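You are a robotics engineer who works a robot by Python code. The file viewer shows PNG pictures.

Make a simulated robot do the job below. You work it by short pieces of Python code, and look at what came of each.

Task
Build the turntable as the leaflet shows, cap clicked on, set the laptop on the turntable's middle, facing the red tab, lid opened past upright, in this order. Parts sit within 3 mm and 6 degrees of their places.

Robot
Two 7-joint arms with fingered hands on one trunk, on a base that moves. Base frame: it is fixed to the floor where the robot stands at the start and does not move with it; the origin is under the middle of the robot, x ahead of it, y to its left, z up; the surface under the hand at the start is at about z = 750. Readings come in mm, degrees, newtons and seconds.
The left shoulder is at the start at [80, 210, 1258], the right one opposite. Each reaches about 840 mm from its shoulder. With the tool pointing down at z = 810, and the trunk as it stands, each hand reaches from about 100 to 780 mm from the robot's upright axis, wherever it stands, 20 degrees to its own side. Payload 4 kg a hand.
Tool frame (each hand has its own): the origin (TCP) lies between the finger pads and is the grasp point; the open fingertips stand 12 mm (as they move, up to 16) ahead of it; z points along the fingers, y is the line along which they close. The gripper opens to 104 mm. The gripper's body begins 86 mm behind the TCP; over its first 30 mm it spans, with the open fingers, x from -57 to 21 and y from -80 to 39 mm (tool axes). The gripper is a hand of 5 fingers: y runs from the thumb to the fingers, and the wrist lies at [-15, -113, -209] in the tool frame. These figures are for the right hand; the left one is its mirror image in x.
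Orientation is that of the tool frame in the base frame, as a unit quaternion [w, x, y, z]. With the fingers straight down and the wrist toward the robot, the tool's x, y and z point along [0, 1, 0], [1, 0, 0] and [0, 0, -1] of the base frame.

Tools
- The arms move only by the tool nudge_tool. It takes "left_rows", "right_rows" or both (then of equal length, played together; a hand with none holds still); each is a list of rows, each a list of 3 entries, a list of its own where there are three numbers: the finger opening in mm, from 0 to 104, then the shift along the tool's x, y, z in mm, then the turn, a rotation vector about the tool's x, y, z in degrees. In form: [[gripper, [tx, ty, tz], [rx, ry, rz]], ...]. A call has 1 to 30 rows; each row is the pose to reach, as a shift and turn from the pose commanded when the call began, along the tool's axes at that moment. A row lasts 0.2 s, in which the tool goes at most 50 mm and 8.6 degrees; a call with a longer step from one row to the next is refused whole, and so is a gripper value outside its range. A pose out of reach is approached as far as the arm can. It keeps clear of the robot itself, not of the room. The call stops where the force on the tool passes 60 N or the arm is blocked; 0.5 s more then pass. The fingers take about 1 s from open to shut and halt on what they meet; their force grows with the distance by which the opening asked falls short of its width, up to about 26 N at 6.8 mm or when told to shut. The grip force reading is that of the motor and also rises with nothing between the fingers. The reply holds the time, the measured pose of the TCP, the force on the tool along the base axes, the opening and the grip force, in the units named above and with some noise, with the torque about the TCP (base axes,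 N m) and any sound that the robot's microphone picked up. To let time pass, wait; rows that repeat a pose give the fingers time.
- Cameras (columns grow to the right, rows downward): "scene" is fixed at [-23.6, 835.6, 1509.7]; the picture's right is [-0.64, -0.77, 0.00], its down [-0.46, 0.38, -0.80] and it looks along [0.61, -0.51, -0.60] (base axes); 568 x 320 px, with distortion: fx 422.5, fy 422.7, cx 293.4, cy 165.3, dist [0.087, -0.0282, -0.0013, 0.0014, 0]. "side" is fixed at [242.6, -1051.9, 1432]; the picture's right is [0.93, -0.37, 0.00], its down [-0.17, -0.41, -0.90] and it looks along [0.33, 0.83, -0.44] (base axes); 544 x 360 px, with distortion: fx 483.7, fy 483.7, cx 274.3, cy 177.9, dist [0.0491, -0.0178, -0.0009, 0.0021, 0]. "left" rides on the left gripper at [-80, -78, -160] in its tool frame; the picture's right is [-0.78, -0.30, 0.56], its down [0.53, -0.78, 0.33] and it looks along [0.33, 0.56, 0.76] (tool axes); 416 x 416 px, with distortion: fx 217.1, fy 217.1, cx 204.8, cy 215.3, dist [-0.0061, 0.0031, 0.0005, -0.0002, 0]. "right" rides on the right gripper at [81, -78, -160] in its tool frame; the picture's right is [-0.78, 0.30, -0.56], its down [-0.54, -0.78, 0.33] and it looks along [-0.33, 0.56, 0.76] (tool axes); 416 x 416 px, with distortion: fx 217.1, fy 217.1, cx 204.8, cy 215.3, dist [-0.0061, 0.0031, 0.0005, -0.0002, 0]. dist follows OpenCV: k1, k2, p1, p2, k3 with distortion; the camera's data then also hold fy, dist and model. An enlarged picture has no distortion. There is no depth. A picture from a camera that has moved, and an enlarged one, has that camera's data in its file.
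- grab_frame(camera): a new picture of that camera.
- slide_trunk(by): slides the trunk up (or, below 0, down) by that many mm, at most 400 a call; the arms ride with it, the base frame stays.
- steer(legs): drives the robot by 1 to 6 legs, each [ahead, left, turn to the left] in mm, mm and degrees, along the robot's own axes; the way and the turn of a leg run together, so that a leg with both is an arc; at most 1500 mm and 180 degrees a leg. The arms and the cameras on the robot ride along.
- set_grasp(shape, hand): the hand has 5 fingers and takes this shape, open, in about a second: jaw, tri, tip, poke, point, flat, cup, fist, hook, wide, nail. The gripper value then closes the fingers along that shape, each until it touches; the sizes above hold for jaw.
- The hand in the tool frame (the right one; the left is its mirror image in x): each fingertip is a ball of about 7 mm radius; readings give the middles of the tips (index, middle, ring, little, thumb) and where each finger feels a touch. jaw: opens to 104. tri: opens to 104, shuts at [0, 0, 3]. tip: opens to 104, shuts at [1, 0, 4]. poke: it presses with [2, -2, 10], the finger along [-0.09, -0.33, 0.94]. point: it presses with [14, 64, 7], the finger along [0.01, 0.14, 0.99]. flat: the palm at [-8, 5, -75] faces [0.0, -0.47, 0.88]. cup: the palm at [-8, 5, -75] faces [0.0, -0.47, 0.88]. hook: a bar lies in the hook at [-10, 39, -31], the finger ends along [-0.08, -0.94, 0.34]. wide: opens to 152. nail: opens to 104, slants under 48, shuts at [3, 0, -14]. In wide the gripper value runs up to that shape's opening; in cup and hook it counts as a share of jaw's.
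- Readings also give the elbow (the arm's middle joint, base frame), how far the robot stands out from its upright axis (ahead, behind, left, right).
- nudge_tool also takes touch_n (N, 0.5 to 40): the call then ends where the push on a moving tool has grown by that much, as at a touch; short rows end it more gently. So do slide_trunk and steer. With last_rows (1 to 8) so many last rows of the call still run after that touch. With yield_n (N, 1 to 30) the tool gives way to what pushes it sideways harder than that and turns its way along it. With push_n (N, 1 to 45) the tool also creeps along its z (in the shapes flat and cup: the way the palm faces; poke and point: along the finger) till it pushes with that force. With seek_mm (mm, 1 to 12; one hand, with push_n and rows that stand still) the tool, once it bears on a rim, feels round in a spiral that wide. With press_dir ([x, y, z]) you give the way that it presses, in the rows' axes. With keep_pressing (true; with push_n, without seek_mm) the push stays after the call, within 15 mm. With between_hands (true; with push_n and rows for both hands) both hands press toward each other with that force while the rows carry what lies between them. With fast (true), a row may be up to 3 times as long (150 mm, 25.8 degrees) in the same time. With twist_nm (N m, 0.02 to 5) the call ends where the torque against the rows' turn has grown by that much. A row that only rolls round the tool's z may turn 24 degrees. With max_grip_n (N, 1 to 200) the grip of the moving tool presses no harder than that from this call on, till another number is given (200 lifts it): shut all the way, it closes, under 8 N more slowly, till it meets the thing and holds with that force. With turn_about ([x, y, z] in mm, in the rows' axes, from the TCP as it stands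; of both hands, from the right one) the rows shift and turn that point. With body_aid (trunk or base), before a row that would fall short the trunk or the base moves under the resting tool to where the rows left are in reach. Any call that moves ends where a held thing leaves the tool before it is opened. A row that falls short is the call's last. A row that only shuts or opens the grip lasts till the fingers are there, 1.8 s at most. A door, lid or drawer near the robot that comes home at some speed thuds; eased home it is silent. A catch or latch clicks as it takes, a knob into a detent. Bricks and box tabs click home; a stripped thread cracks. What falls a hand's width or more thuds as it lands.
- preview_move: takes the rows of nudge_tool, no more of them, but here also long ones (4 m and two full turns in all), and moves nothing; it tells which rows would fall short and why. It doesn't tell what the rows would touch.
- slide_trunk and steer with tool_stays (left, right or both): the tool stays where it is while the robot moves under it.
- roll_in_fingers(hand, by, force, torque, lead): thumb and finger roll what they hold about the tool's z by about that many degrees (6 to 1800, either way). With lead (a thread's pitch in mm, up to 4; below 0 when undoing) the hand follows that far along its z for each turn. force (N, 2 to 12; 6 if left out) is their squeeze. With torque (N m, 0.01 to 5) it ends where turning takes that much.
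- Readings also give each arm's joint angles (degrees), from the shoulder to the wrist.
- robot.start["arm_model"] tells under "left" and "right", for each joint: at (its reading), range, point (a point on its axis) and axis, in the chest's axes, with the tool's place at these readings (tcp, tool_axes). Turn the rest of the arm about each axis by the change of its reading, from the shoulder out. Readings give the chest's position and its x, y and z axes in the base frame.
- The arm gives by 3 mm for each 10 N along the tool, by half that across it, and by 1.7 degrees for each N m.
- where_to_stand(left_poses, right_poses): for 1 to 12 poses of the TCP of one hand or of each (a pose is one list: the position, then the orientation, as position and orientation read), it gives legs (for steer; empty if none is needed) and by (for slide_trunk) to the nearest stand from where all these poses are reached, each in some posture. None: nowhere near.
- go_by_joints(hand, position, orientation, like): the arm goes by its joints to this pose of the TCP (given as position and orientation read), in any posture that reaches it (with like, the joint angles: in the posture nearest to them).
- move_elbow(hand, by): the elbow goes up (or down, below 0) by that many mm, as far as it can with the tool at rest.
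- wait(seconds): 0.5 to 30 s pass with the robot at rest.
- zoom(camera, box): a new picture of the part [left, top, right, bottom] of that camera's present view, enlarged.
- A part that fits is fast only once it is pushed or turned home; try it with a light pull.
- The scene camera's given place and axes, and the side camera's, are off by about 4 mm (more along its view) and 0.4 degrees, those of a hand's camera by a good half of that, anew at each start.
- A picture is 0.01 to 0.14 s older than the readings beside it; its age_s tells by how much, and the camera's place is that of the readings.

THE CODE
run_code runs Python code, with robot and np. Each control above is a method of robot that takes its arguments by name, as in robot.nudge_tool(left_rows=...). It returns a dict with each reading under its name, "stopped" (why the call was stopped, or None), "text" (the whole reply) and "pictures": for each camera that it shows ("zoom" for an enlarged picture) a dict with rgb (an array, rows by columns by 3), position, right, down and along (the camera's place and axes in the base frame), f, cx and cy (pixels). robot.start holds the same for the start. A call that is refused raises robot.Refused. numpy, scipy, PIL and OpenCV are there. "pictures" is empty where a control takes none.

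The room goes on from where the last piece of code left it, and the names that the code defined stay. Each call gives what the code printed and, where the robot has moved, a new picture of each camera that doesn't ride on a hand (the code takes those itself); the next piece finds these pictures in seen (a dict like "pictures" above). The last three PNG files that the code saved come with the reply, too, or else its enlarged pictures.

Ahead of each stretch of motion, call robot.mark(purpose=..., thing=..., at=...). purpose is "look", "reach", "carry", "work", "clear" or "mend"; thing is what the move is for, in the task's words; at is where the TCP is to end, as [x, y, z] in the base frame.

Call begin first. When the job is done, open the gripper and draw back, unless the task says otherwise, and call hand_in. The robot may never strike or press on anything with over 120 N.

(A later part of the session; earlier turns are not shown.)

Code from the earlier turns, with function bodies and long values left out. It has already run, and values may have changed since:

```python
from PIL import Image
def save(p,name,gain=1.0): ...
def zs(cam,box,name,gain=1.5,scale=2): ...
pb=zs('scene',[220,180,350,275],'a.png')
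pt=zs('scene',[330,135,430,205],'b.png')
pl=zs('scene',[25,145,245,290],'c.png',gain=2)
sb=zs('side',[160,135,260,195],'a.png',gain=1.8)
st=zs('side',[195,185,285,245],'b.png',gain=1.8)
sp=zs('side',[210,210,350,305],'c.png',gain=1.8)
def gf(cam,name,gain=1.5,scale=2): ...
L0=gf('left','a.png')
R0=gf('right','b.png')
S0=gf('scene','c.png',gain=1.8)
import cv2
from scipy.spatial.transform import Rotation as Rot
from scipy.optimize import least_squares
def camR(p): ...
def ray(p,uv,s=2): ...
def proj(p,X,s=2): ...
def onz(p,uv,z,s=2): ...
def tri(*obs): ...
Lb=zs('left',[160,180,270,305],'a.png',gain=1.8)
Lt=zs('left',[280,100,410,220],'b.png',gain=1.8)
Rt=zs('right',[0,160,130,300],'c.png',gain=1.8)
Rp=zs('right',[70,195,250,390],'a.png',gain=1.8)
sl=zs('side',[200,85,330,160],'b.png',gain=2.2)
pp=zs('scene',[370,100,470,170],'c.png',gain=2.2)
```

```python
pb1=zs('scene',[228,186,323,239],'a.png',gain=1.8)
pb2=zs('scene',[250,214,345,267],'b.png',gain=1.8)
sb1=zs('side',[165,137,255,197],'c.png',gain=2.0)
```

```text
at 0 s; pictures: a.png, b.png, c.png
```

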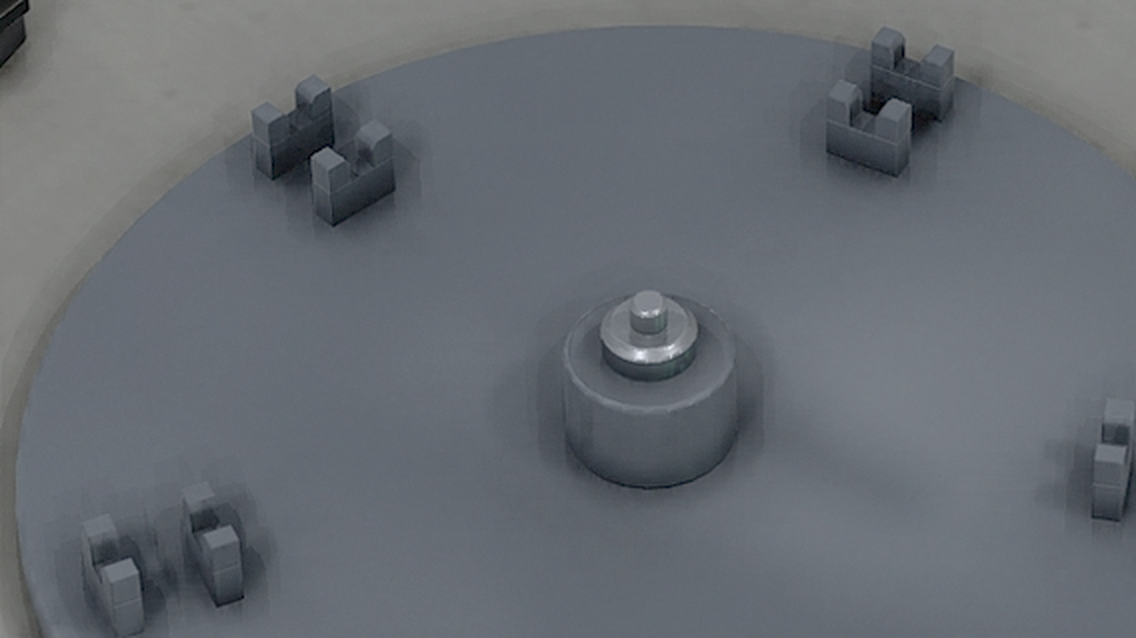

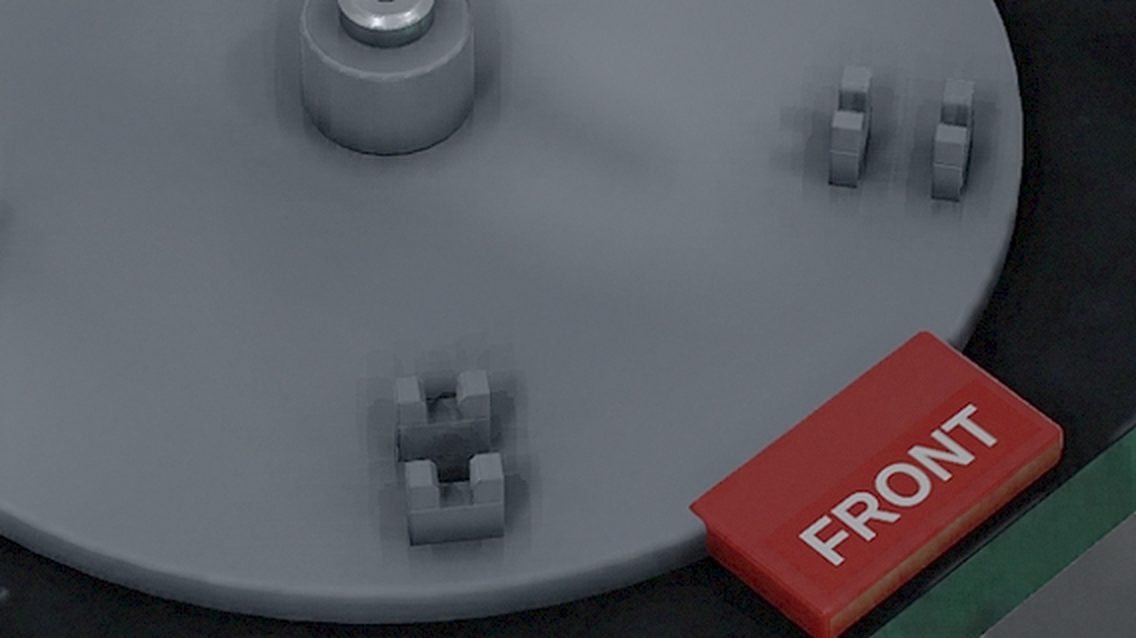

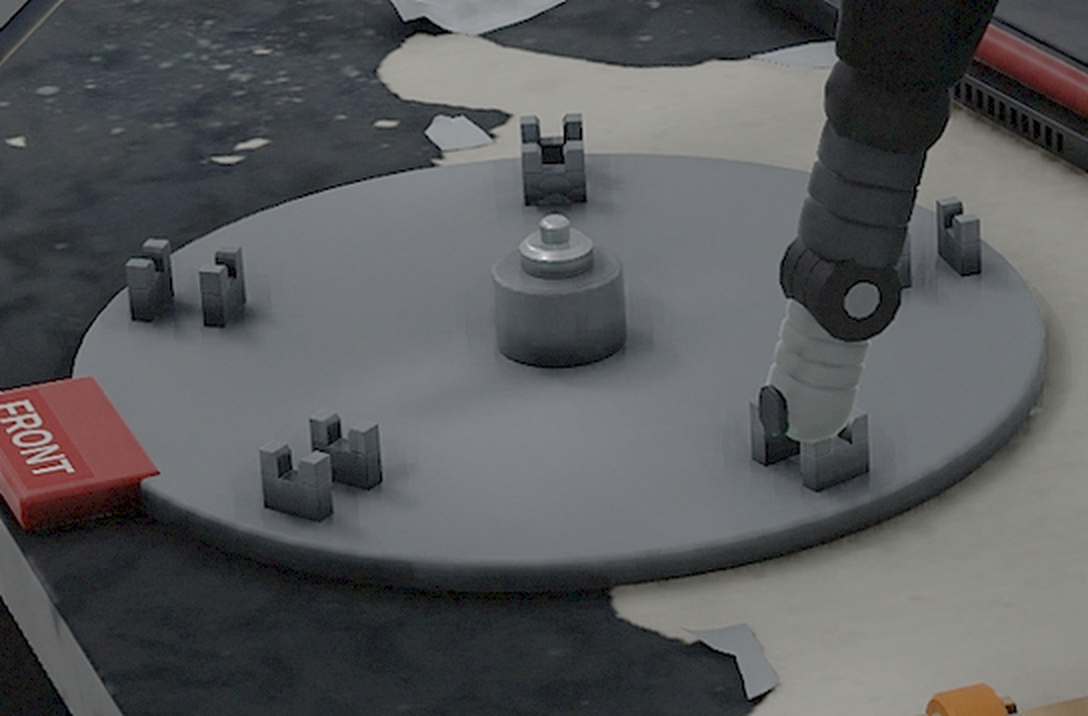

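```python
pt1=zs('scene',[332,147,427,200],'a.png',gain=1.8)
st1=st
Lt1=zs('left',[288,128,368,208],'b.png',gain=2.0)
Rt1=zs('right',[15,175,95,290],'c.png',gain=2.0)
```

```text
at 0 s; pictures: a.png, b.png, c.png
```

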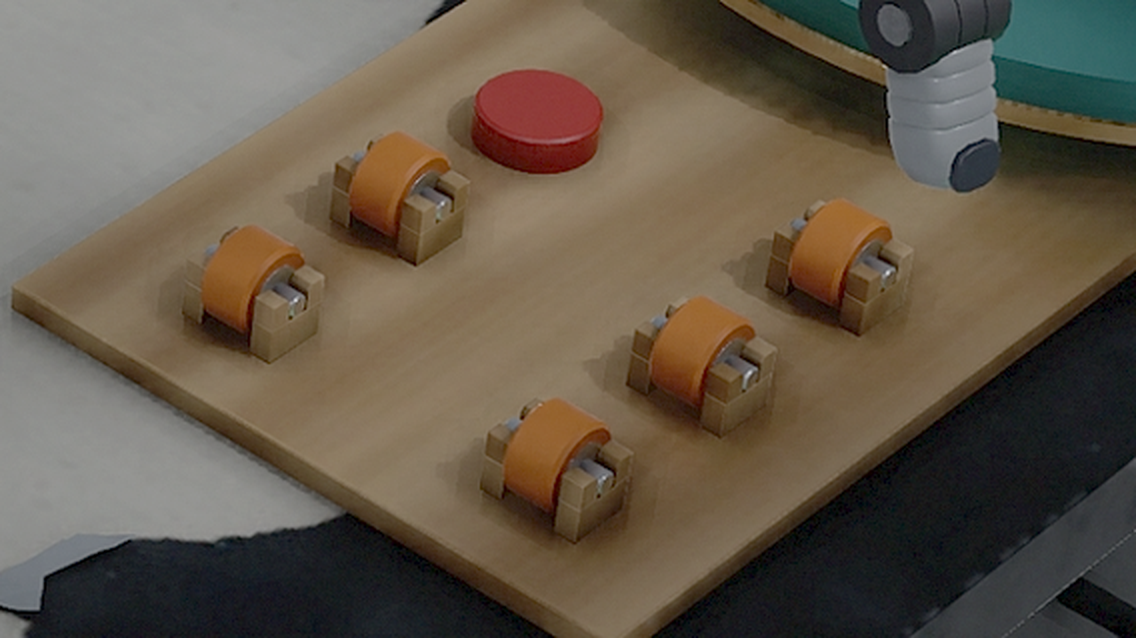

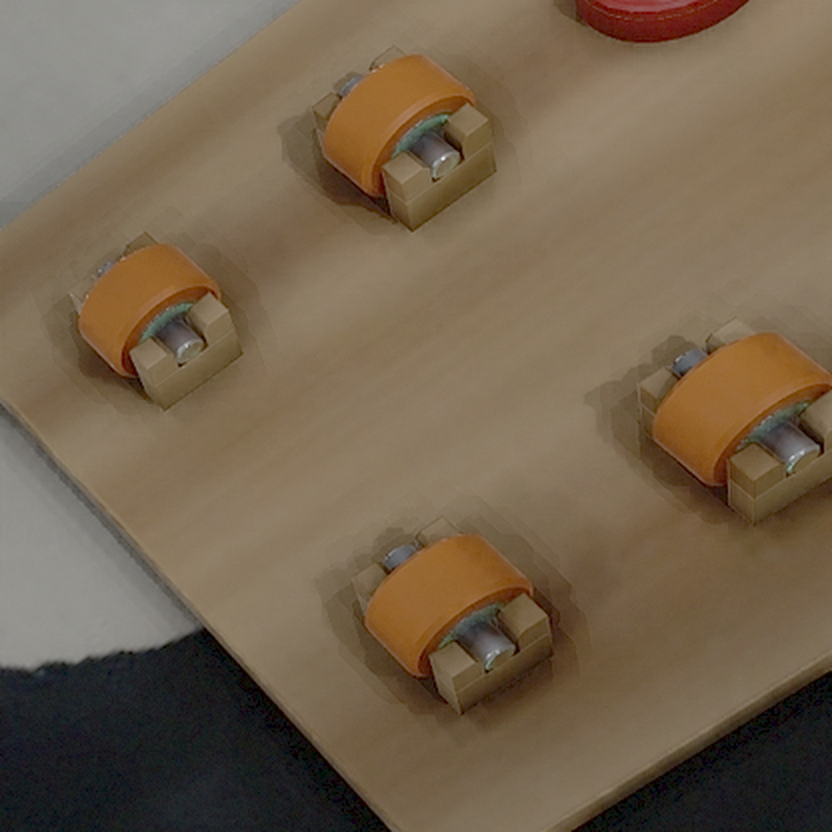

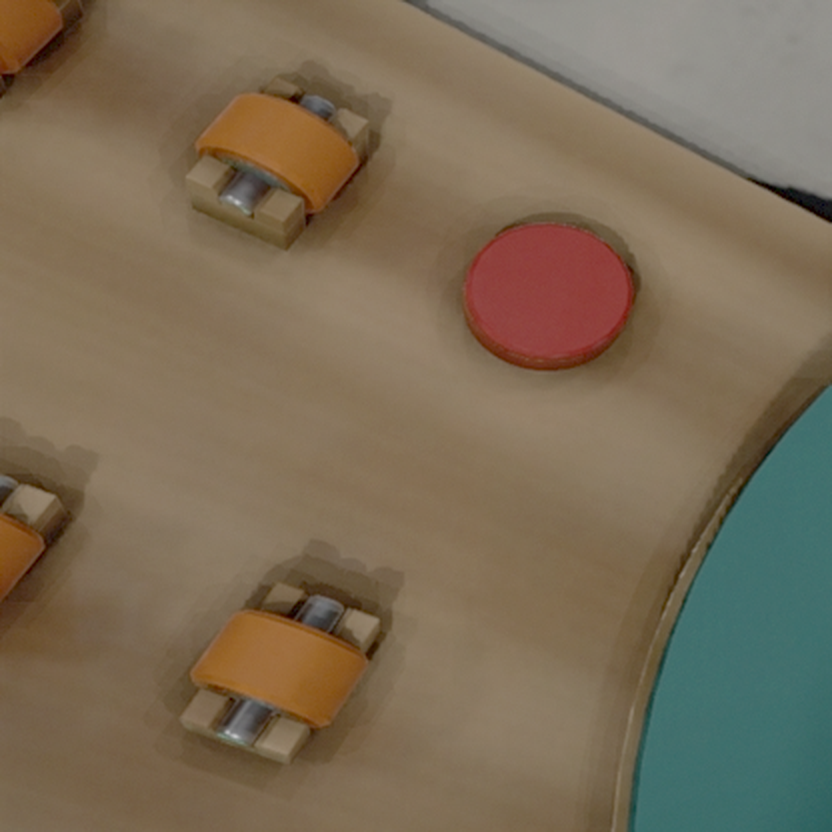

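```python
import copy
def quatR(q): return Rot.from_quat([q[1],q[2],q[3],q[0]]).as_matrix()
def corr(p,d):
    # d: translation(3, camera axes), rotation(3, deg, camera axes)
    q=dict(p); M=camR(p)
    q['position']=np.array(p['position'])+M.T@d[:3]
    M2=Rot.from_rotvec(np.radians(d[3:])).as_matrix().T@M
    q['right'],q['down'],q['along']=M2
    return q
for p in (pb,pt,pl,pb1,pb2,pt1,pp,S0): p['cam']='scene'
for p in (sb,st,sp,sb1,sl): p['cam']='side'
for p in (L0,Lb,Lt,Lt1): p['cam']='left'
for p in (R0,Rt,Rp,Rt1): p['cam']='right'
P0=dict(bx=587,by=365,ang=4,rin=98,rout=119,ht=7.5,zf=775,zpin=796,
        tx=520,ty=70,tang=-3,dy=45,dx=95,hx=10.5,zh=775,
        capx=618,capy=-20,capz=768,pegx=590,pegy=-216,pegz=787,
        c1x=479,c1y=108,c2x=657,c2y=118,ztray=757,t1x=466,t1y=324,t2x=462,t2y=389,ztab=759,r4=0)
def u(a): a=np.radians(a); return np.array([np.cos(a),np.sin(a),0])
FI=dict(A=0,B=-1,C=-2,D=2,E=1)
def roller_c(P,i):
    r,c={1:(0,0),2:(0,1),3:(0,2),4:(1,0),5:(1,1)}[i]
    return np.array([P['tx'],P['ty'],0])+u(P['tang'])*P['dx']*r-u(P['tang']+90)*(P['dy']*c+P['r4']*r)
def pt3(P,k):
    if k=='pin': return np.array([P['bx'],P['by'],P['zpin']])
    if k[0]=='F':
        a=P['ang']+72*FI[k[1]]; r=P['rin'] if k[2]=='i' else P['rout']; s=1 if k[3]=='+' else -1
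        return np.array([P['bx'],P['by'],P['zf']])+u(a)*r+u(a+90)*s*P['ht']
    if k[0]=='R':
        sx,sy={'a':(-1,1),'b':(-1,-1),'c':(1,1),'d':(1,-1)}[k[2]]
        return roller_c(P,int(k[1]))+u(P['tang'])*sx*P['hx']+u(P['tang']+90)*sy*P['ht']+[0,0,P['zh']]
    if k in('cap','peg'): return np.array([P[k+'x'],P[k+'y'],P[k+'z']])
    if k in('c1','c2'): return np.array([P[k+'x'],P[k+'y'],P['ztray']])
    if k in('t1','t2'): return np.array([P[k+'x'],P[k+'y'],P['ztab']])
OBS=[]
def add(p,**kw):
    for k,v in kw.items(): OBS.append((p,k.replace('p_','+').replace('m_','-'),v))
add(pb1,pin=(648,302),FAop_=(266,112),FAom_=(313,85),FAip_=(327,157),FAim_=(374,130),FBop_=(886,36),FBom_=(938,54),FBip_=(842,90),FBim_=(894,107),FEom_=(99,525),FEop_=(121,570),FEim_=(198,492),FEip_=(221,535))
add(pb2,FCip_=(857,74),FCim_=(848,121),FCop_=(959,88),FCom_=(951,134),FDim_=(408,386),FDip_=(474,378),FDom_=(419,470),FDop_=(486,462),t1=(924,331),t2=(691,507))
add(sb1,pin=(554,221),FEop_=(528,119),FEom_=(573,117),FEip_=(530,146),FEim_=(575,144),FDom_=(157,243),FDop_=(139,262),FDim_=(229,251),FDip_=(211,269),FCom_=(273,447),FCop_=(315,457),FCim_=(323,416),FCip_=(365,426),FAop_=(948,202),FAom_=(966,218),t1=(160,474),t2=(93,378))
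add(Lb,pin=(307,335),FCip_=(560,426),FCim_=(543,461),FCop_=(611,448),FCom_=(594,486),FBop_=(526,90),FBom_=(547,104),FBip_=(490,135),FBim_=(511,150),t1=(568,607),t2=(413,704))
add(pt1,R4a=(273,302),R4b=(310,276),R5a=(420,207),R5b=(454,180),R1a=(578,479),R1b=(617,452),R2a=(725,375),R2b=(761,349),R3a=(864,277),R3b=(898,251),cap=(538,105),c2=(13,288))
add(st,R1a=(196,231),R1b=(217,254),R1d=(307,238),R2a=(279,339),R2b=(299,366),R2d=(392,345),R3a=(366,458),R3b=(388,484),R3d=(483,461),R4a=(560,149),R4b=(581,171),R4d=(666,153),R5a=(651,252),R5b=(674,276),R5d=(762,254),cap=(804,394),c1=(51,275),c2=(752,118))
add(Lt1,R4a=(148,353),R4b=(210,309),R5a=(403,168),R5b=(468,121),R1a=(453,662),R1b=(525,612),R2a=(754,464))
add(Rt1,R5a=(208,174),R5b=(279,206),R5d=(350,126),R3a=(206,711),R3b=(282,742),R3c=(284,598),R3d=(358,627),R2d=(35,506),cap=(549,291))
add(Lt,cap=(466,175),c1=(331,755)); add(pt,c1=(596,598))
add(sp,peg=(548,341)); add(Rp,peg=(470,372)); add(pp,peg=(623,293))
CAMS=['scene','side','left','right']
SIG={'scene':np.array([3,3,5,.3,.3,.3]),'side':np.array([3,3,5,.3,.3,.3]),'left':np.array([1.8,1.8,2.5,.2,.2,.2]),'right':np.array([1.8,1.8,2.5,.2,.2,.2])}
def bundle(P0,verbose=True):
    keys=list(P0); n=len(keys)
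    def un(x): return dict(zip(keys,x[:n])),{c:x[n+6*i:n+6*i+6] for i,c in enumerate(CAMS)}
    def res(x):
        P,D=un(x); r=[]; cache={}
        for p,k,uv in OBS:
            if id(p) not in cache: cache[id(p)]=corr(p,D[p['cam']])
            r+=list((proj(cache[id(p)],pt3(P,k))[0]-uv)/2.0)
        for c in CAMS: r+=list(D[c]/SIG[c])
        return np.array(r)
    s=least_squares(res,np.r_[[P0[k] for k in keys],np.zeros(24)],loss='soft_l1')
    P,D=un(s.x); cov=np.linalg.pinv(s.jac.T@s.jac); sd=np.sqrt(np.diag(cov))
    if verbose:
        print({k:(round(P[k],2),round(sd[i],1)) for i,k in enumerate(keys)})
        for c in CAMS: print(c,np.round(D[c],2).tolist())
        r=res(s.x)[:2*len(OBS)].reshape(-1,2)*2
        print('rms',np.sqrt((r**2).mean()))
        for (p,k,uv),e in zip(OBS,r):
            if np.abs(e).max()>3.5: print(p['cam'],k,e)
    return P,D
P,D=bundle(P0)
```

```text
{'bx': (np.float64(590.57), np.float64(2.2)), 'by': (np.float64(370.17), np.float64(2.1)), 'ang': (np.float64(3.8), np.float64(0.1)), 'rin': (np.float64(97.7), np.float64(0.4)), 'rout': (np.float64(118.79), np.float64(0.4)), 'ht': (np.float64(6.67), np.float64(0.1)), 'zf': (np.float64(773.62), np.float64(2.2)), 'zpin': (np.float64(792.56), np.float64(2.2)), 'tx': (np.float64(525.34), np.float64(1.8)), 'ty': (np.float64(86.45), np.float64(1.7)), 'tang': (np.float64(3.82), np.float64(0.2)), 'dy': (np.float64(55.06), np.float64(0.2)), 'dx': (np.float64(90.35), np.float64(0.4)), 'hx': (np.float64(11.06), np.float64(0.1)), 'zh': (np.float64(772.27), np.float64(2.1)), 'capx': (np.float64(622.28), np.float64(2.0)), 'capy': (np.float64(-17.57), np.float64(1.8)), 'capz': (np.float64(765.36), np.float64(2.2)), 'pegx': (np.float64(595.23), np.float64(1.9)), 'pegy': (np.float64(-212.49), np.float64(2.0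)), 'pegz': (np.float64(782.78), np.float64(2.2)), 'c1x': (np.float64(483.65), np.float64(1.8)), 'c1y': (np.float64(113.48), np.float64(1.8)), 'c2x': (np.float64(662.23), np.float64(2.1)), 'c2y': (np.float64(125.47), np.float64(1.9)), 'ztray': (np.float64(754.97), np.float64(2.2)), 't1x': (np.float64(470.03), np.float64(2.0)), 't1y': (np.float64(329.33), np.float64(2.1)), 't2x': (np.float64(465.43), np.float64(2.1)), 't2y': (np.float64(395.0), np.float64(2.2)), 'ztab': (np.float64(756.38), np.float64(2.3)), 'r4': (np.float64(0.1), np.float64(0.3))}
scene [-3.71, -0.66, 1.68, -0.02, -0.31, -0.15]
side [-0.64, -0.53, -1.38, -0.07, 0.02, 0.02]
left [1.36, -0.03, -1.41, -0.33, -0.01, -0.37]
right [-0.57, -0.35, 0.03, -0.12, 0.01, 0.14]
rms 1.2431190768087492
scene FDi+ [1.7 3.5]
side R1d [ 0.3 -3.6]
right R3b [ 1.6 -4.5]
at 0 s; pictures: none, as the robot has not moved
```

```python
def C(p): return corr(p,D[p['cam']])
from scipy.ndimage import map_coordinates, gaussian_filter
def circ(c,r,ax=(0,0,1),n=90,a0=0,a1=360):
    ax=np.array(ax,float); ax/=np.linalg.norm(ax)
    e1=np.cross(ax,[0,0,1]) if abs(ax[2])<0.9 else np.array([1.,0,0]); e1-=ax*(e1@ax); e1/=np.linalg.norm(e1); e2=np.cross(ax,e1)
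    t=np.radians(np.linspace(a0,a1,n))[:,None]
    return np.array(c)+r*(np.cos(t)*e1+np.sin(t)*e2)
def overlay(p,curves,name,gain=1.8,s=2,crop=None,up=1,q=None):
    a=p['rgb'].astype(float); a=np.clip(255*(a/255)**(1/gain),0,255).astype(np.uint8)
    S=s*up
    im=np.array(Image.fromarray(a).resize((a.shape[1]*S,a.shape[0]*S),Image.LANCZOS))
    q=q or C(p)
    cols=[(0,255,0),(255,255,0),(0,255,255),(255,0,255)]
    for i,c in enumerate(curves):
        uv=proj(q,c,S)
        if len(uv)==1: cv2.drawMarker(im,tuple(int(round(t)) for t in uv[0]),cols[i%4],cv2.MARKER_CROSS,9,1)
        else: cv2.polylines(im,[np.round(uv*16).astype(np.int32)],False,cols[i%4],1,cv2.LINE_AA,4)
    if crop is not None: im=im[crop[1]*up:crop[3]*up,crop[0]*up:crop[2]*up]
    Image.fromarray(im).save(name)
def fitcirc(p,uvs,z):
    X=np.array([onz(C(p),uv,z) for uv in uvs])[:,:2]
    A=np.c_[2*X,np.ones(len(X))]; s=np.linalg.lstsq(A,(X**2).sum(1),rcond=None)[0]
    r=np.sqrt(s[2]+s[0]**2+s[1]**2); return s[:2],r,np.linalg.norm(X-s[:2],axis=1)-r
def height(p,uv,xy):
    o,d=ray(C(p),uv); t=(np.array(xy)-o[:2])@d[:2]/(d[:2]@d[:2]); X=o+t*d; return X[2],np.linalg.norm(X[:2]-xy)
# platter
for z in (792,795,798):
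    print(z,fitcirc(sp,[(89,325),(550,68),(1012,345),(550,607),(150,196),(900,163),(200,510)],z))
    print(z,fitcirc(sp,[(400,308),(550,223),(698,310),(550,398)],z), fitcirc(Rp,[(378,372),(475,258),(577,375),(470,489)],z))
print('hole',fitcirc(sp,[(514,341),(582,341),(548,320),(548,361)],P['pegz']),fitcirc(sp,[(522,342),(574,342),(548,326),(548,358)],P['pegz']))
print('cap',fitcirc(st,[(734,396),(875,394),(804,358)],P['capz']),fitcirc(pt1,[(473,108),(604,108),(538,69),(540,143)],P['capz']))
print('base',fitcirc(pb,[(196,310),(560,53),(907,310),(560,562),(300,490)],P['ztray']+1))
b=np.array([P['bx'],P['by']])
print('tray bottom corner',height(pt,(596,615),[P['c1x'],P['c1y']]))
cs=[]
for i in range(1,6):
    c=roller_c(P,i)+[0,0,P['zh']-4]
    for s in(-1,1):
        cs+= [circ(c+u(P['tang'])*6*s,12,u(P['tang'])),circ(c+u(P['tang'])*14*s,3,u(P['tang']))]
overlay(st,cs,'a.png'); overlay(pt1,cs,'b.png'); overlay(Rt1,cs,'c.png')
```

```text
792 (array([ 596.6, -208.8]), np.float64(138.65979393609246), array([-0.4, -0.5,  0.1,  0.1,  0.8,  0.1, -0.3]))
792 (array([ 596.5, -209.1]), np.float64(45.21197126322029), array([-0.3,  0.3, -0.3,  0.3])) (array([ 596.6, -213.6]), np.float64(45.133259848284354), array([-0.2,  0.2, -0.2,  0.2]))
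795 (array([ 594.9, -212.7]), np.float64(138.0109307926538), array([-0.4, -0.5,  0.1,  0.1,  0.8,  0.1, -0.3]))
795 (array([ 594.8, -213. ]), np.float64(45.00040033150575), array([-0.3,  0.2, -0.3,  0.3])) (array([ 595.7, -212.4]), np.float64(44.75139944181945), array([-0.2,  0.2, -0.1,  0.2]))
798 (array([ 593.3, -216.7]), np.float64(137.36206764921346), array([-0.4, -0.5,  0.1,  0.1,  0.8,  0.1, -0.3]))
798 (array([ 593.1, -216.9]), np.float64(44.78882939978672), array([-0.3,  0.2, -0.3,  0.3])) (array([ 594.8, -211.1]), np.float64(44.369539035358436), array([-0.2,  0.2, -0.1,  0.2]))
hole (array([ 594.7, -212.7]), np.float64(10.39868005971289), array([-0.1, -0.1,  0.1,  0.1])) (array([ 594.4, -213.4]), np.float64(8.027313072403732), array([-0.2, -0.2,  0.2,  0.2]))
cap (array([622.3, -18.1]), np.float64(15.659128574363962), array([-0., -0., -0.])) (array([623. , -17.9]), np.float64(16.27514473143313), array([ 0.2,  0.2, -0.2, -0.2]))
base (array([590.1, 369.8]), np.float64(132.67098544872962), array([-0.4,  0.5, -0.6,  0.7, -0.2]))
tray bottom corner (np.float64(748.2711986628698), np.float64(0.6756669099129559))
at 0 s; pictures: a.png, b.png, c.png
```

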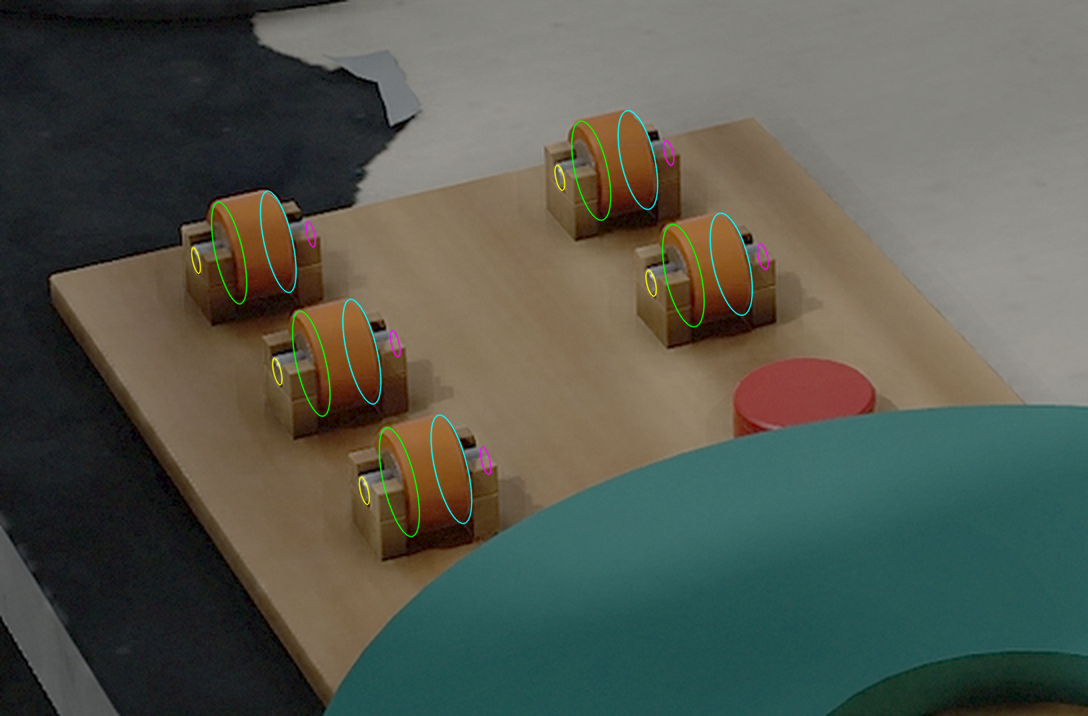

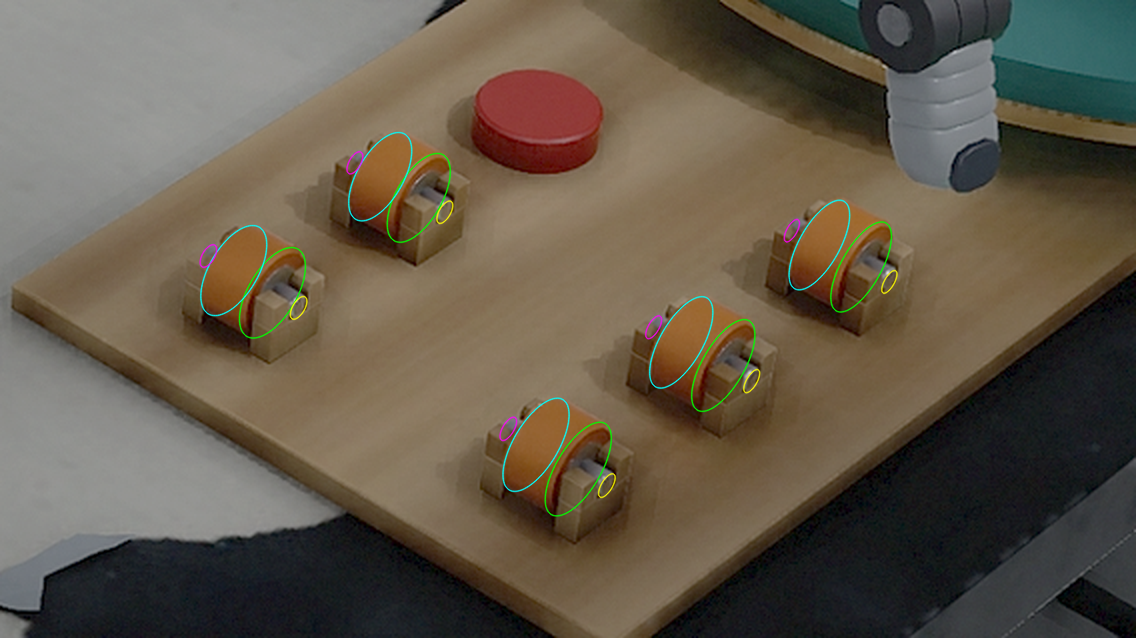

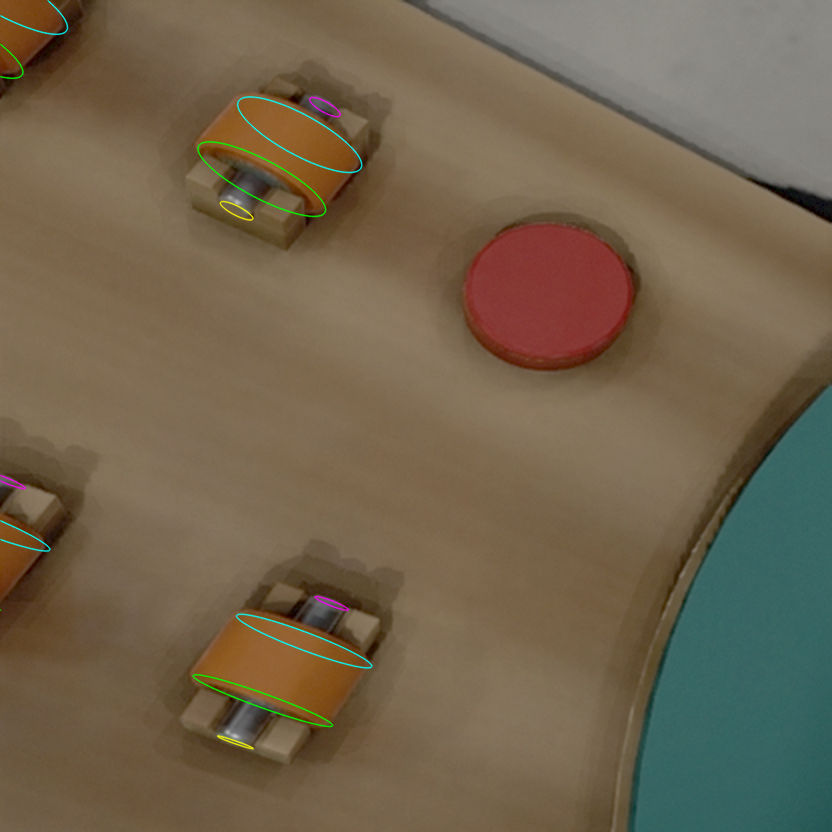

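```python
def Rdown(psi,tilt_y=0,tilt_x=0):
    y=u(psi); z=np.array([0,0,-1.]); x=np.cross(y,z)
    return np.c_[x,y,z]@Rot.from_rotvec([0,np.radians(tilt_y),0]).as_matrix()@Rot.from_rotvec([np.radians(tilt_x),0,0]).as_matrix()
def Q(R):
    q=Rot.from_matrix(R).as_quat(); return [float(q[3]),float(q[0]),float(q[1]),float(q[2])]
def pose(p,R): return [float(t) for t in p]+Q(R)
def fork_c(P,f): return np.array([P['bx'],P['by'],P['zf']-4])+u(P['ang']+72*FI[f])*(P['rin']+P['rout'])/2
psis=dict(A=-86.2,E=-14.2,D=57.8,C=-50.2,B=21.8)
for f in psis: print(f,fork_c(P,f))
picks=[pose(roller_c(P,i)+[0,0,772],Rdown(-86.2)) for i in range(1,6)]
places=[pose(fork_c(P,f)+[0,0,4],Rdown(psis[f])) for f in psis]
r=robot.where_to_stand(left_poses=picks+places); print(r['text'])
r=robot.where_to_stand(left_poses=picks); print(r['text'])
for f,pp_ in zip(psis,places):
    r=robot.where_to_stand(left_poses=[pp_]); print(f,r['text'])
a=zs('left',[250,250,416,416],'a.png',gain=2)
b=zs('scene',[330,150,568,320],'b.png',gain=2)
c=zs('side',[0,150,320,360],'c.png',gain=2)
```

```text
A [698.6 377.3 769.6]
E [617.1 475.1 769.6]
D [499.  427.8 769.6]
C [507.4 300.9 769.6]
B [630.8 269.7 769.6]
legs: [[225.0, 75.0, 0.0]]
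by: -100.0
legs: [[75.0, 0.0, 0.0]]
by: -200.0
A legs: [[300.0, 75.0, 0.0]]
by: 0.0
E legs: [[75.0, 75.0, 0.0]]
by: -100.0
D legs: []
by: 0.0
C legs: []
by: -100.0
B legs: []
by: -100.0
at 0 s; pictures: scene, side, a.png, b.png, c.png
```

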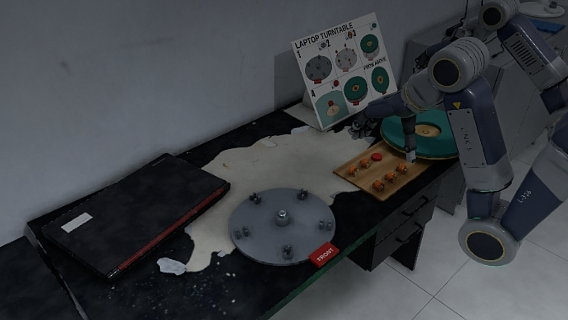

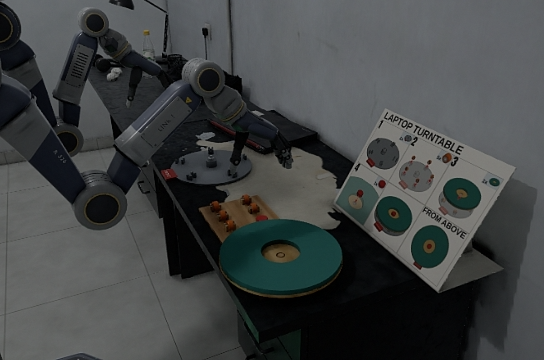

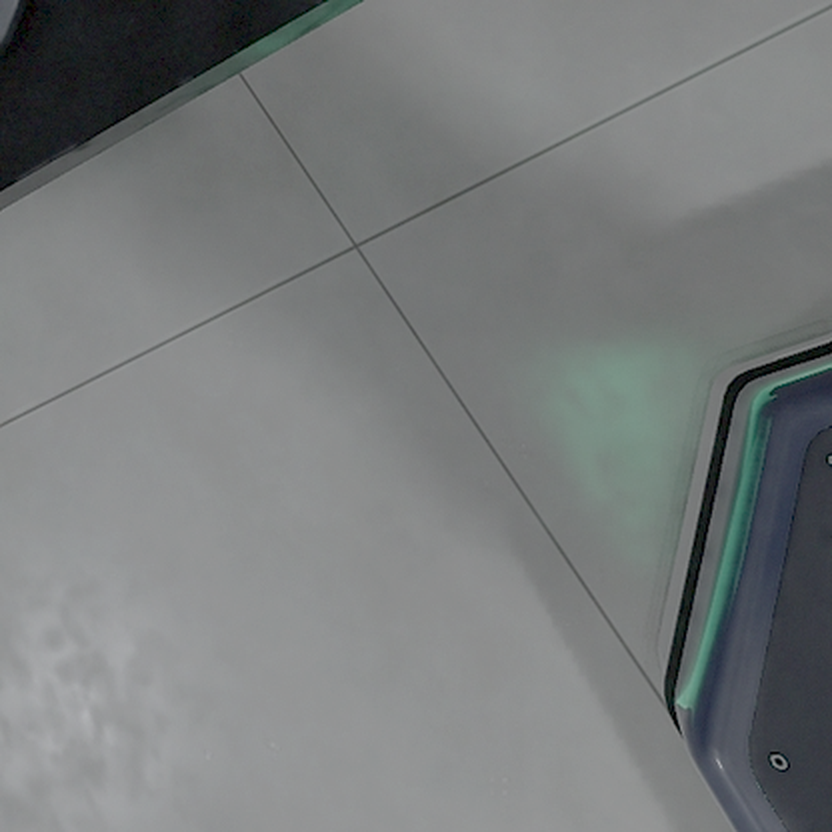

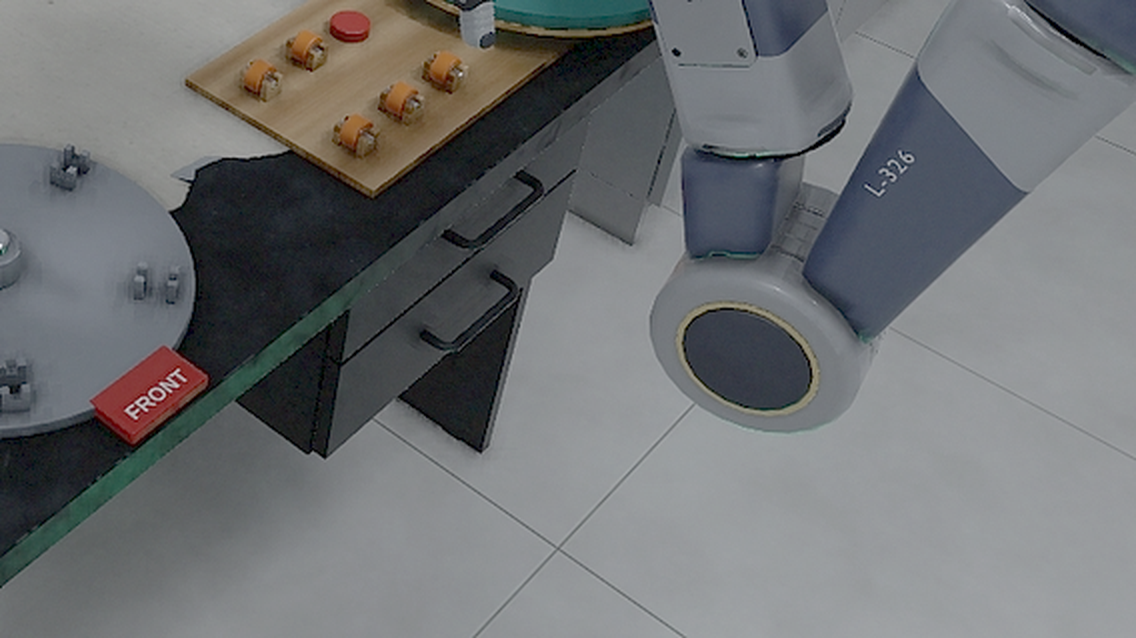

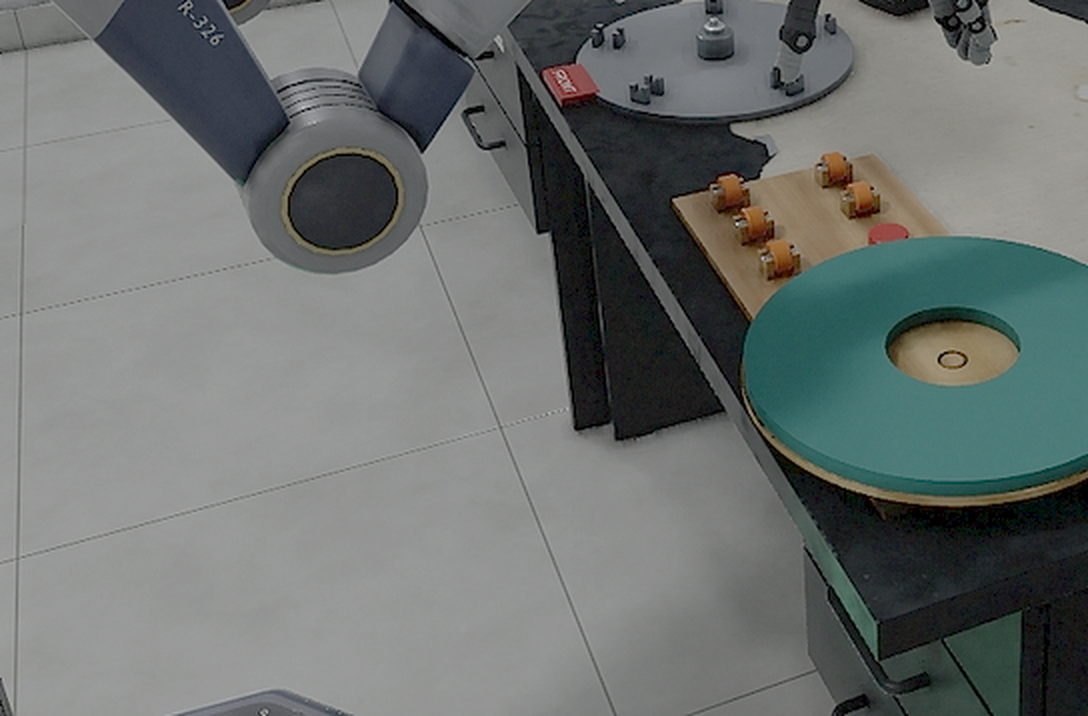

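```python
a['cam']='left'; b['cam']='scene'; c['cam']='side'
zA,zB,zC=a,b,c
for z in (100,150,200,250,300): print(z,onz(C(zA),(735,380),z),onz(C(zA),(672,700),z),onz(C(zC),(275,690),z))
def onx(p,uv,x):
    o,d=ray(C(p),uv); return o+d*(x-o[0])/d[0]
print('drawer bottom',onx(zB,(325,457),450),tri((C(zB),(325,457)),(C(zC),(808,650))))
print('panel foot',onz(C(zB),(485,450),0),onz(C(zC),(617,438),0),onz(C(zC),(577,428),0))
print('handle',onx(zB,(445,235),415),onx(zB,(540,190),420))
print('table corner',onz(C(zC),(878,622),747.5),onz(C(pb),(757,637),747.5),onz(C(pb),(1135,340),747.5))
AM=robot.start['arm_model']
def fk(hand,q,chest,head=0):
    m=AM[hand]; R=np.eye(3); t=np.zeros(3); pts=[]
    for i in range(7):
        ax=np.array(m['axis'][i]); ax=ax/np.linalg.norm(ax); p=np.array(m['point'][i])
        pts.append(R@p+t)
        Ri=Rot.from_rotvec(ax*np.radians(q[i]-m['at'][i])).as_matrix()
        t=R@(p-Ri@p)+t; R=R@Ri
    H=Rot.from_euler('z',head,degrees=True).as_matrix()
    return H@(R@np.array(m['tcp'])+t)+chest,H@R@np.array(m['tool_axes']).T,np.array(pts)@H.T+chest
def ik(hand,p,R,chest,head=0,q0=None,w=0.02):
    m=AM[hand]; lo,hi=np.array(m['range']).T
    q0=np.clip(np.array(m['at'] if q0 is None else q0,float),lo+2.1,hi-2.1)
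    def res(q):
        pp,RR,_=fk(hand,q,chest,head)
        return np.r_[pp-p,np.degrees(Rot.from_matrix(RR@R.T).as_rotvec())*3,(q-q0)*w]
    s=least_squares(res,q0,bounds=(lo+2,hi-2),max_nfev=60)
    return s.x,np.linalg.norm(s.fun[:6]),fk(hand,s.x,chest,head)[2][3]
for st_ in [(150,150,-150),(200,100,-100),(200,150,-100),(180,150,-150)]:
    ch=np.array([st_[0]+5,st_[1],1258+st_[2]]); print(st_)
    for nm,ps in zip(['1','2','3','4','5']+list(psis),picks+places):
        q,e,el=ik('left',np.array(ps[:3]),quatR(ps[3:]),ch); print('  ',nm,q,round(e,1),el)
```

```text
100 [245.  99. 100.] [ 91.6 250.  100. ] [ 80.5 391.9 100. ]
150 [248.8 101.9 150. ] [102.4 246.  150. ] [ 86.5 337.7 150. ]
200 [252.6 104.9 200. ] [113.2 242.1 200. ] [ 92.6 283.5 200. ]
250 [256.4 107.9 250. ] [123.9 238.2 250. ] [ 98.6 229.3 250. ]
300 [260.1 110.8 300. ] [134.7 234.2 300. ] [104.6 175.2 300. ]
drawer bottom [450.  167.3 540.5] (array([553.6,  18.7, 325.7]), array([0.6, 0.6]))
panel foot [ 598.5 -360.2    0. ] [523.3 802.8   0. ] [476.7 845.2   0. ]
handle [415.  122.9 768.1] [420.    1.9 736.5]
table corner [ 477.8 -384.   747.5] [423.3 415.8 747.5] [436.  217.8 747.5]
(150, 150, -150)
   1 [-11.3  21.5 -20.7  98.1  36.6 -92.6 -43.7] 0.0 [324.7 348.5 822.5]
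   2 [-19.1  27.1 -21.5  90.7  35.  -87.2 -37.9] 0.0 [348.4 327.3 833. ]
   3 [-27.1  33.3 -20.8  81.5  33.6 -82.1 -33.8] 0.0 [368.5 298.2 847.6]
   4 [-12.6  34.3 -13.3  78.7  39.3 -91.  -52.9] 0.0 [382.9 330.8 849.8]
   5 [-19.8  38.9 -13.3  71.4  37.7 -85.6 -49.1] 0.0 [397.1 305.5 862.9]
   A [  16.4   47.    -1.7   57.1   39.6 -108.   -90.1] 0.0 [429.8 418.2 889.6]
   E [ 25.6  17.3   4.7 102.6  23.6 -91.7 -37.9] 0.0 [296.6 388.5 816.1]
   D [  6.7  -6.6 -11.7 127.1 -34.1 -99.5  50.3] 0.0 [178.8 357.5 812.4]
   C [ 13.3  -1.6  -3.2 123.   31.9 -99.4 -48.7] 0.0 [205.1 354.3 808.9]
   B [ -7.   16.3 -18.1 104.6 -21.3 -93.4  40.9] 0.0 [299.1 357.8 815.2]
(200, 100, -100)
   1 [ -3.6   3.8 -20.9 106.8  33.4 -90.4 -55.2] 0.0 [284.6 316.8 857.8]
   2 [-10.3   9.9 -25.4 101.   31.9 -84.5 -45.7] 0.0 [317.6 312.1 859.8]
   3 [-18.3  17.1 -27.1  93.5  31.  -79.2 -37.5] 0.0 [353.  296.1 866.5]
   4 [ -4.1  19.3 -16.3  89.5  38.7 -90.3 -59.4] 0.0 [363.9 309.6 869. ]
   5 [-11.4  23.6 -18.1  84.2  37.6 -84.7 -52.9] 0.0 [384.6 295.5 876.1]
   A [  24.6   38.1   -2.4   62.    38.7 -109.3  -98.8] 0.0 [436.2 380.8 910.2]
   E [ 32.3  10.6  11.3  99.9  28.6 -89.  -53.1] 0.0 [315.  325.5 859.9]
   D [ 18.8 -24.1  -4.9 127.6 -27.1 -76.2  43. ] 0.0 [148.9 265.9 892.3]
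   C [ 19.  -14.5   7.7 122.   37.9 -96.  -68.3] 0.0 [194.3 276.5 872.7]
   B [  0.8  -1.4 -16.5 111.8 -22.1 -80.4  35.2] 0.0 [256.1 315.1 858.8]
(200, 150, -100)
   1 [ -9.7   8.8 -25.3 102.2  31.7 -85.  -46.3] 0.0 [311.6 363.5 859.1]
   2 [-17.6  15.9 -27.4  94.8  30.7 -79.7 -37.8] 0.0 [347.8 348.8 865.1]
   3 [-26.3  23.5 -26.8  85.7  30.1 -74.9 -31.5] 0.0 [379.3 322.  876.3]
   4 [-10.6  22.6 -18.3  85.5  37.6 -85.2 -53.1] 0.0 [380.2 347.9 874.4]
   5 [-18.4  27.9 -18.7  78.4  36.4 -79.8 -47.6] 0.0 [402.3 326.8 884.7]
   A [  19.3   34.7   -3.4   67.2   39.9 -107.   -92.5] 0.0 [428.1 411.9 900.8]
   E [ 26.7   4.6   8.4 106.1  26.6 -85.3 -45.5] 0.0 [288.1 359.1 857.7]
   D [  9.9 -25.3 -12.5 127.9 -36.4 -82.6  56.3] 0.0 [138.3 338.8 895.1]
   C [ 11.6 -18.6   1.1 124.6  32.7 -87.6 -58.7] 0.0 [170.7 336.4 880. ]
   B [ -5.4   2.4 -21.6 108.5 -26.2 -85.2  45.3] 0.0 [277.3 367.7 857.8]
(180, 150, -150)
   1 [-11.   17.1 -23.1 103.8  34.9 -92.9 -41.3] 0.0 [333.6 353.9 816.4]
   2 [-19.   23.3 -24.2  96.3  33.3 -87.5 -34.7] 0.0 [361.6 334.4 825.8]
   3 [-27.2  29.9 -23.6  87.1  32.  -82.6 -29.9] 0.0 [385.2 305.8 839.4]
   4 [-11.8  29.8 -15.7  85.8  38.9 -91.9 -49.8] 0.0 [393.3 338.  838.7]
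   5 [-19.2  34.5 -16.1  78.7  37.3 -86.6 -45.4] 0.0 [410.2 314.3 850.7]
   A [  18.1   41.5   -2.7   66.5   41.1 -111.3  -88. ] 0.0 [437.1 417.6 870.9]
   E [ 26.7  12.9   6.5 108.   24.9 -93.8 -39.8] 0.0 [306.2 379.1 811.6]
   D [  7.4 -13.8 -12.4 132.1 -35.3 -97.3  50.6] 0.0 [172.5 352.4 821.4]
   C [ 13.2  -7.9  -1.4 128.2  32.4 -99.3 -50.6] 0.0 [203.2 346.3 813.8]
   B [ -6.9  11.5 -19.9 110.3 -23.2 -94.9  41.6] 0.0 [304.6 361.5 810.7]
at 0 s; pictures: none, as the robot has not moved
```

```python
for st_ in [(180,150,0),(160,150,0),(180,100,0)]:
    ch=np.array([st_[0]+5,st_[1],1258+st_[2]]); print(st_)
    for nm,ps in zip(['1','2','3','4','5']+list(psis),picks+places):
        q,e,el=ik('left',np.array(ps[:3]),quatR(ps[3:]),ch); print('  ',nm,q,round(e,1),el)
ch=np.array([185,150,1258.])
side0=robot.grab_frame(camera='side')['pictures']['side']; side0['cam']='side'
cs=[]
for p_,ps in [((400,-300,900),-30),((430,-250,880),-15),((380,-250,900),-25)]:
    q,e,el=ik('right',np.array(p_),Rdown(ps),ch); print(q,e,el)
    t,R_,pts=fk('right',q,ch)
    cs.append(np.array([pts[1],pts[3],pts[5],t-R_[:,2]*110,t-R_[:,2]*80+R_[:,1]*60,t+R_[:,1]*60]))
overlay(side0,cs,'a.png')
```

```text
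(180, 150, 0)
   1 [ -9.1   7.  -24.1  84.1  33.9 -69.3 -58.8] 0.0 [282.2 364.9 958.4]
   2 [-17.6  14.  -26.1  76.9  33.6 -63.7 -49.9] 0.0 [318.1 351.4 963.1]
   3 [-27.3  21.8 -24.9  67.7  33.5 -58.8 -43.3] 0.0 [350.5 323.8 973.2]
   4 [-12.4  22.  -16.   66.4  39.3 -70.1 -65.8] 0.0 [356.2 344.9 973.2]
   5 [-20.8  27.6 -15.3  58.8  38.9 -64.7 -60.7] 0.0 [378.5 321.3 983.8]
   A [  17.    36.6   -1.    45.    36.6  -90.8 -104.9] 0.0 [ 418.3  407.7 1006. ]
   E [ 25.3   2.8   7.5  88.1  28.2 -66.6 -52.8] 0.0 [259.1 355.1 957.7]
   D [ 11.5 -23.9 -11.5 107.8 -38.2 -66.5  66.1] 0.0 [125.3 335.9 991.6]
   C [ 10.9 -18.3   0.5 105.   34.3 -70.8 -68.5] 0.0 [151.8 338.1 979.4]
   B [ -4.1   0.7 -20.8  90.2 -28.2 -66.4  52.6] 0.0 [248.2 367.9 958.1]
(160, 150, 0)
   1 [ -9.7  10.4 -22.8  80.5  35.4 -69.5 -59.8] 0.0 [279.7 361.3 960. ]
   2 [-18.4  17.  -23.9  73.3  35.2 -64.  -51.9] 0.0 [312.2 345.2 966.3]
   3 [-28.   24.5 -22.3  63.9  34.9 -59.  -46.2] 0.0 [341.2 316.1 977.8]
   4 [-13.6  25.6 -13.7  61.4  39.9 -69.9 -67.8] 0.0 [352.7 338.1 979.6]
   5 [-21.9  31.1 -12.5  53.5  39.3 -64.5 -63.5] 0.0 [372.8 312.2 991.8]
   A [  15.6   41.4    0.6   37.4   35.6  -88.4 -106.3] 0.0 [ 419.4  409.  1020.7]
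   E [ 24.9   6.    6.2  84.8  27.2 -65.8 -51.1] 0.0 [254.4 362.8 957.9]
   D [ 10.4 -19.5 -11.5 105.4 -37.2 -68.6  66. ] 0.0 [125.2 342.2 981.8]
   C [ 11.4 -14.3  -0.7 102.3  33.5 -71.5 -67.1] 0.0 [151.3 341.5 972.3]
   B [ -4.7   4.4 -19.8  86.7 -26.8 -66.3  52.1] 0.0 [247.5 366.1 957.8]
(180, 100, 0)
   1 [ -2.9   2.3 -19.9  88.3  34.7 -74.9 -67.8] 0.0 [256.6 316.8 957.8]
   2 [ -9.8   8.1 -24.2  82.9  34.1 -68.8 -58.1] 0.0 [288.2 313.6 958.8]
   3 [-18.5  15.2 -25.7  75.6  33.9 -63.3 -49.5] 0.0 [323.6 298.5 964.2]
   4 [ -5.5  18.6 -14.7  70.6  39.6 -75.3 -71.9] 0.0 [340.1 307.5 968. ]
   5 [-13.3  23.  -15.6  65.   39.4 -69.6 -65.6] 0.0 [360.9 292.  974.9]
   A [  22.2   40.8    0.3   38.5   34.6  -92.3 -111.2] 0.0 [ 430.   377.8 1018.5]
   E [ 30.9   8.5  10.5  82.3  30.1 -70.7 -60.8] 0.0 [286.1 319.4 958.8]
   D [ 19.4 -23.   -5.7 107.6 -31.1 -59.8  53. ] 0.0 [134.3 266.6 989.5]
   C [ 17.3 -15.1   6.3 102.8  37.7 -78.6 -78. ] 0.0 [170.5 278.7 973.6]
   B [  1.9  -2.7 -16.   93.1 -24.4 -61.4  41.9] 0.0 [229.1 314.1 959.5]
[ 34.3 -12.   41.1 123.6  32.  -85.2 -37.1] 0.02292971324730903 [206.4  -5.8 967.8]
[ 28.1 -18.8  35.9 123.4  36.4 -80.3 -42.2] 0.026025925648224663 [169.3   2.9 979.3]
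[ 34.7 -26.7  39.  130.4  40.3 -79.3 -38.4] 0.030592417242252472 [147.7  34.6 996.9]
at 0 s; pictures: a.png
```

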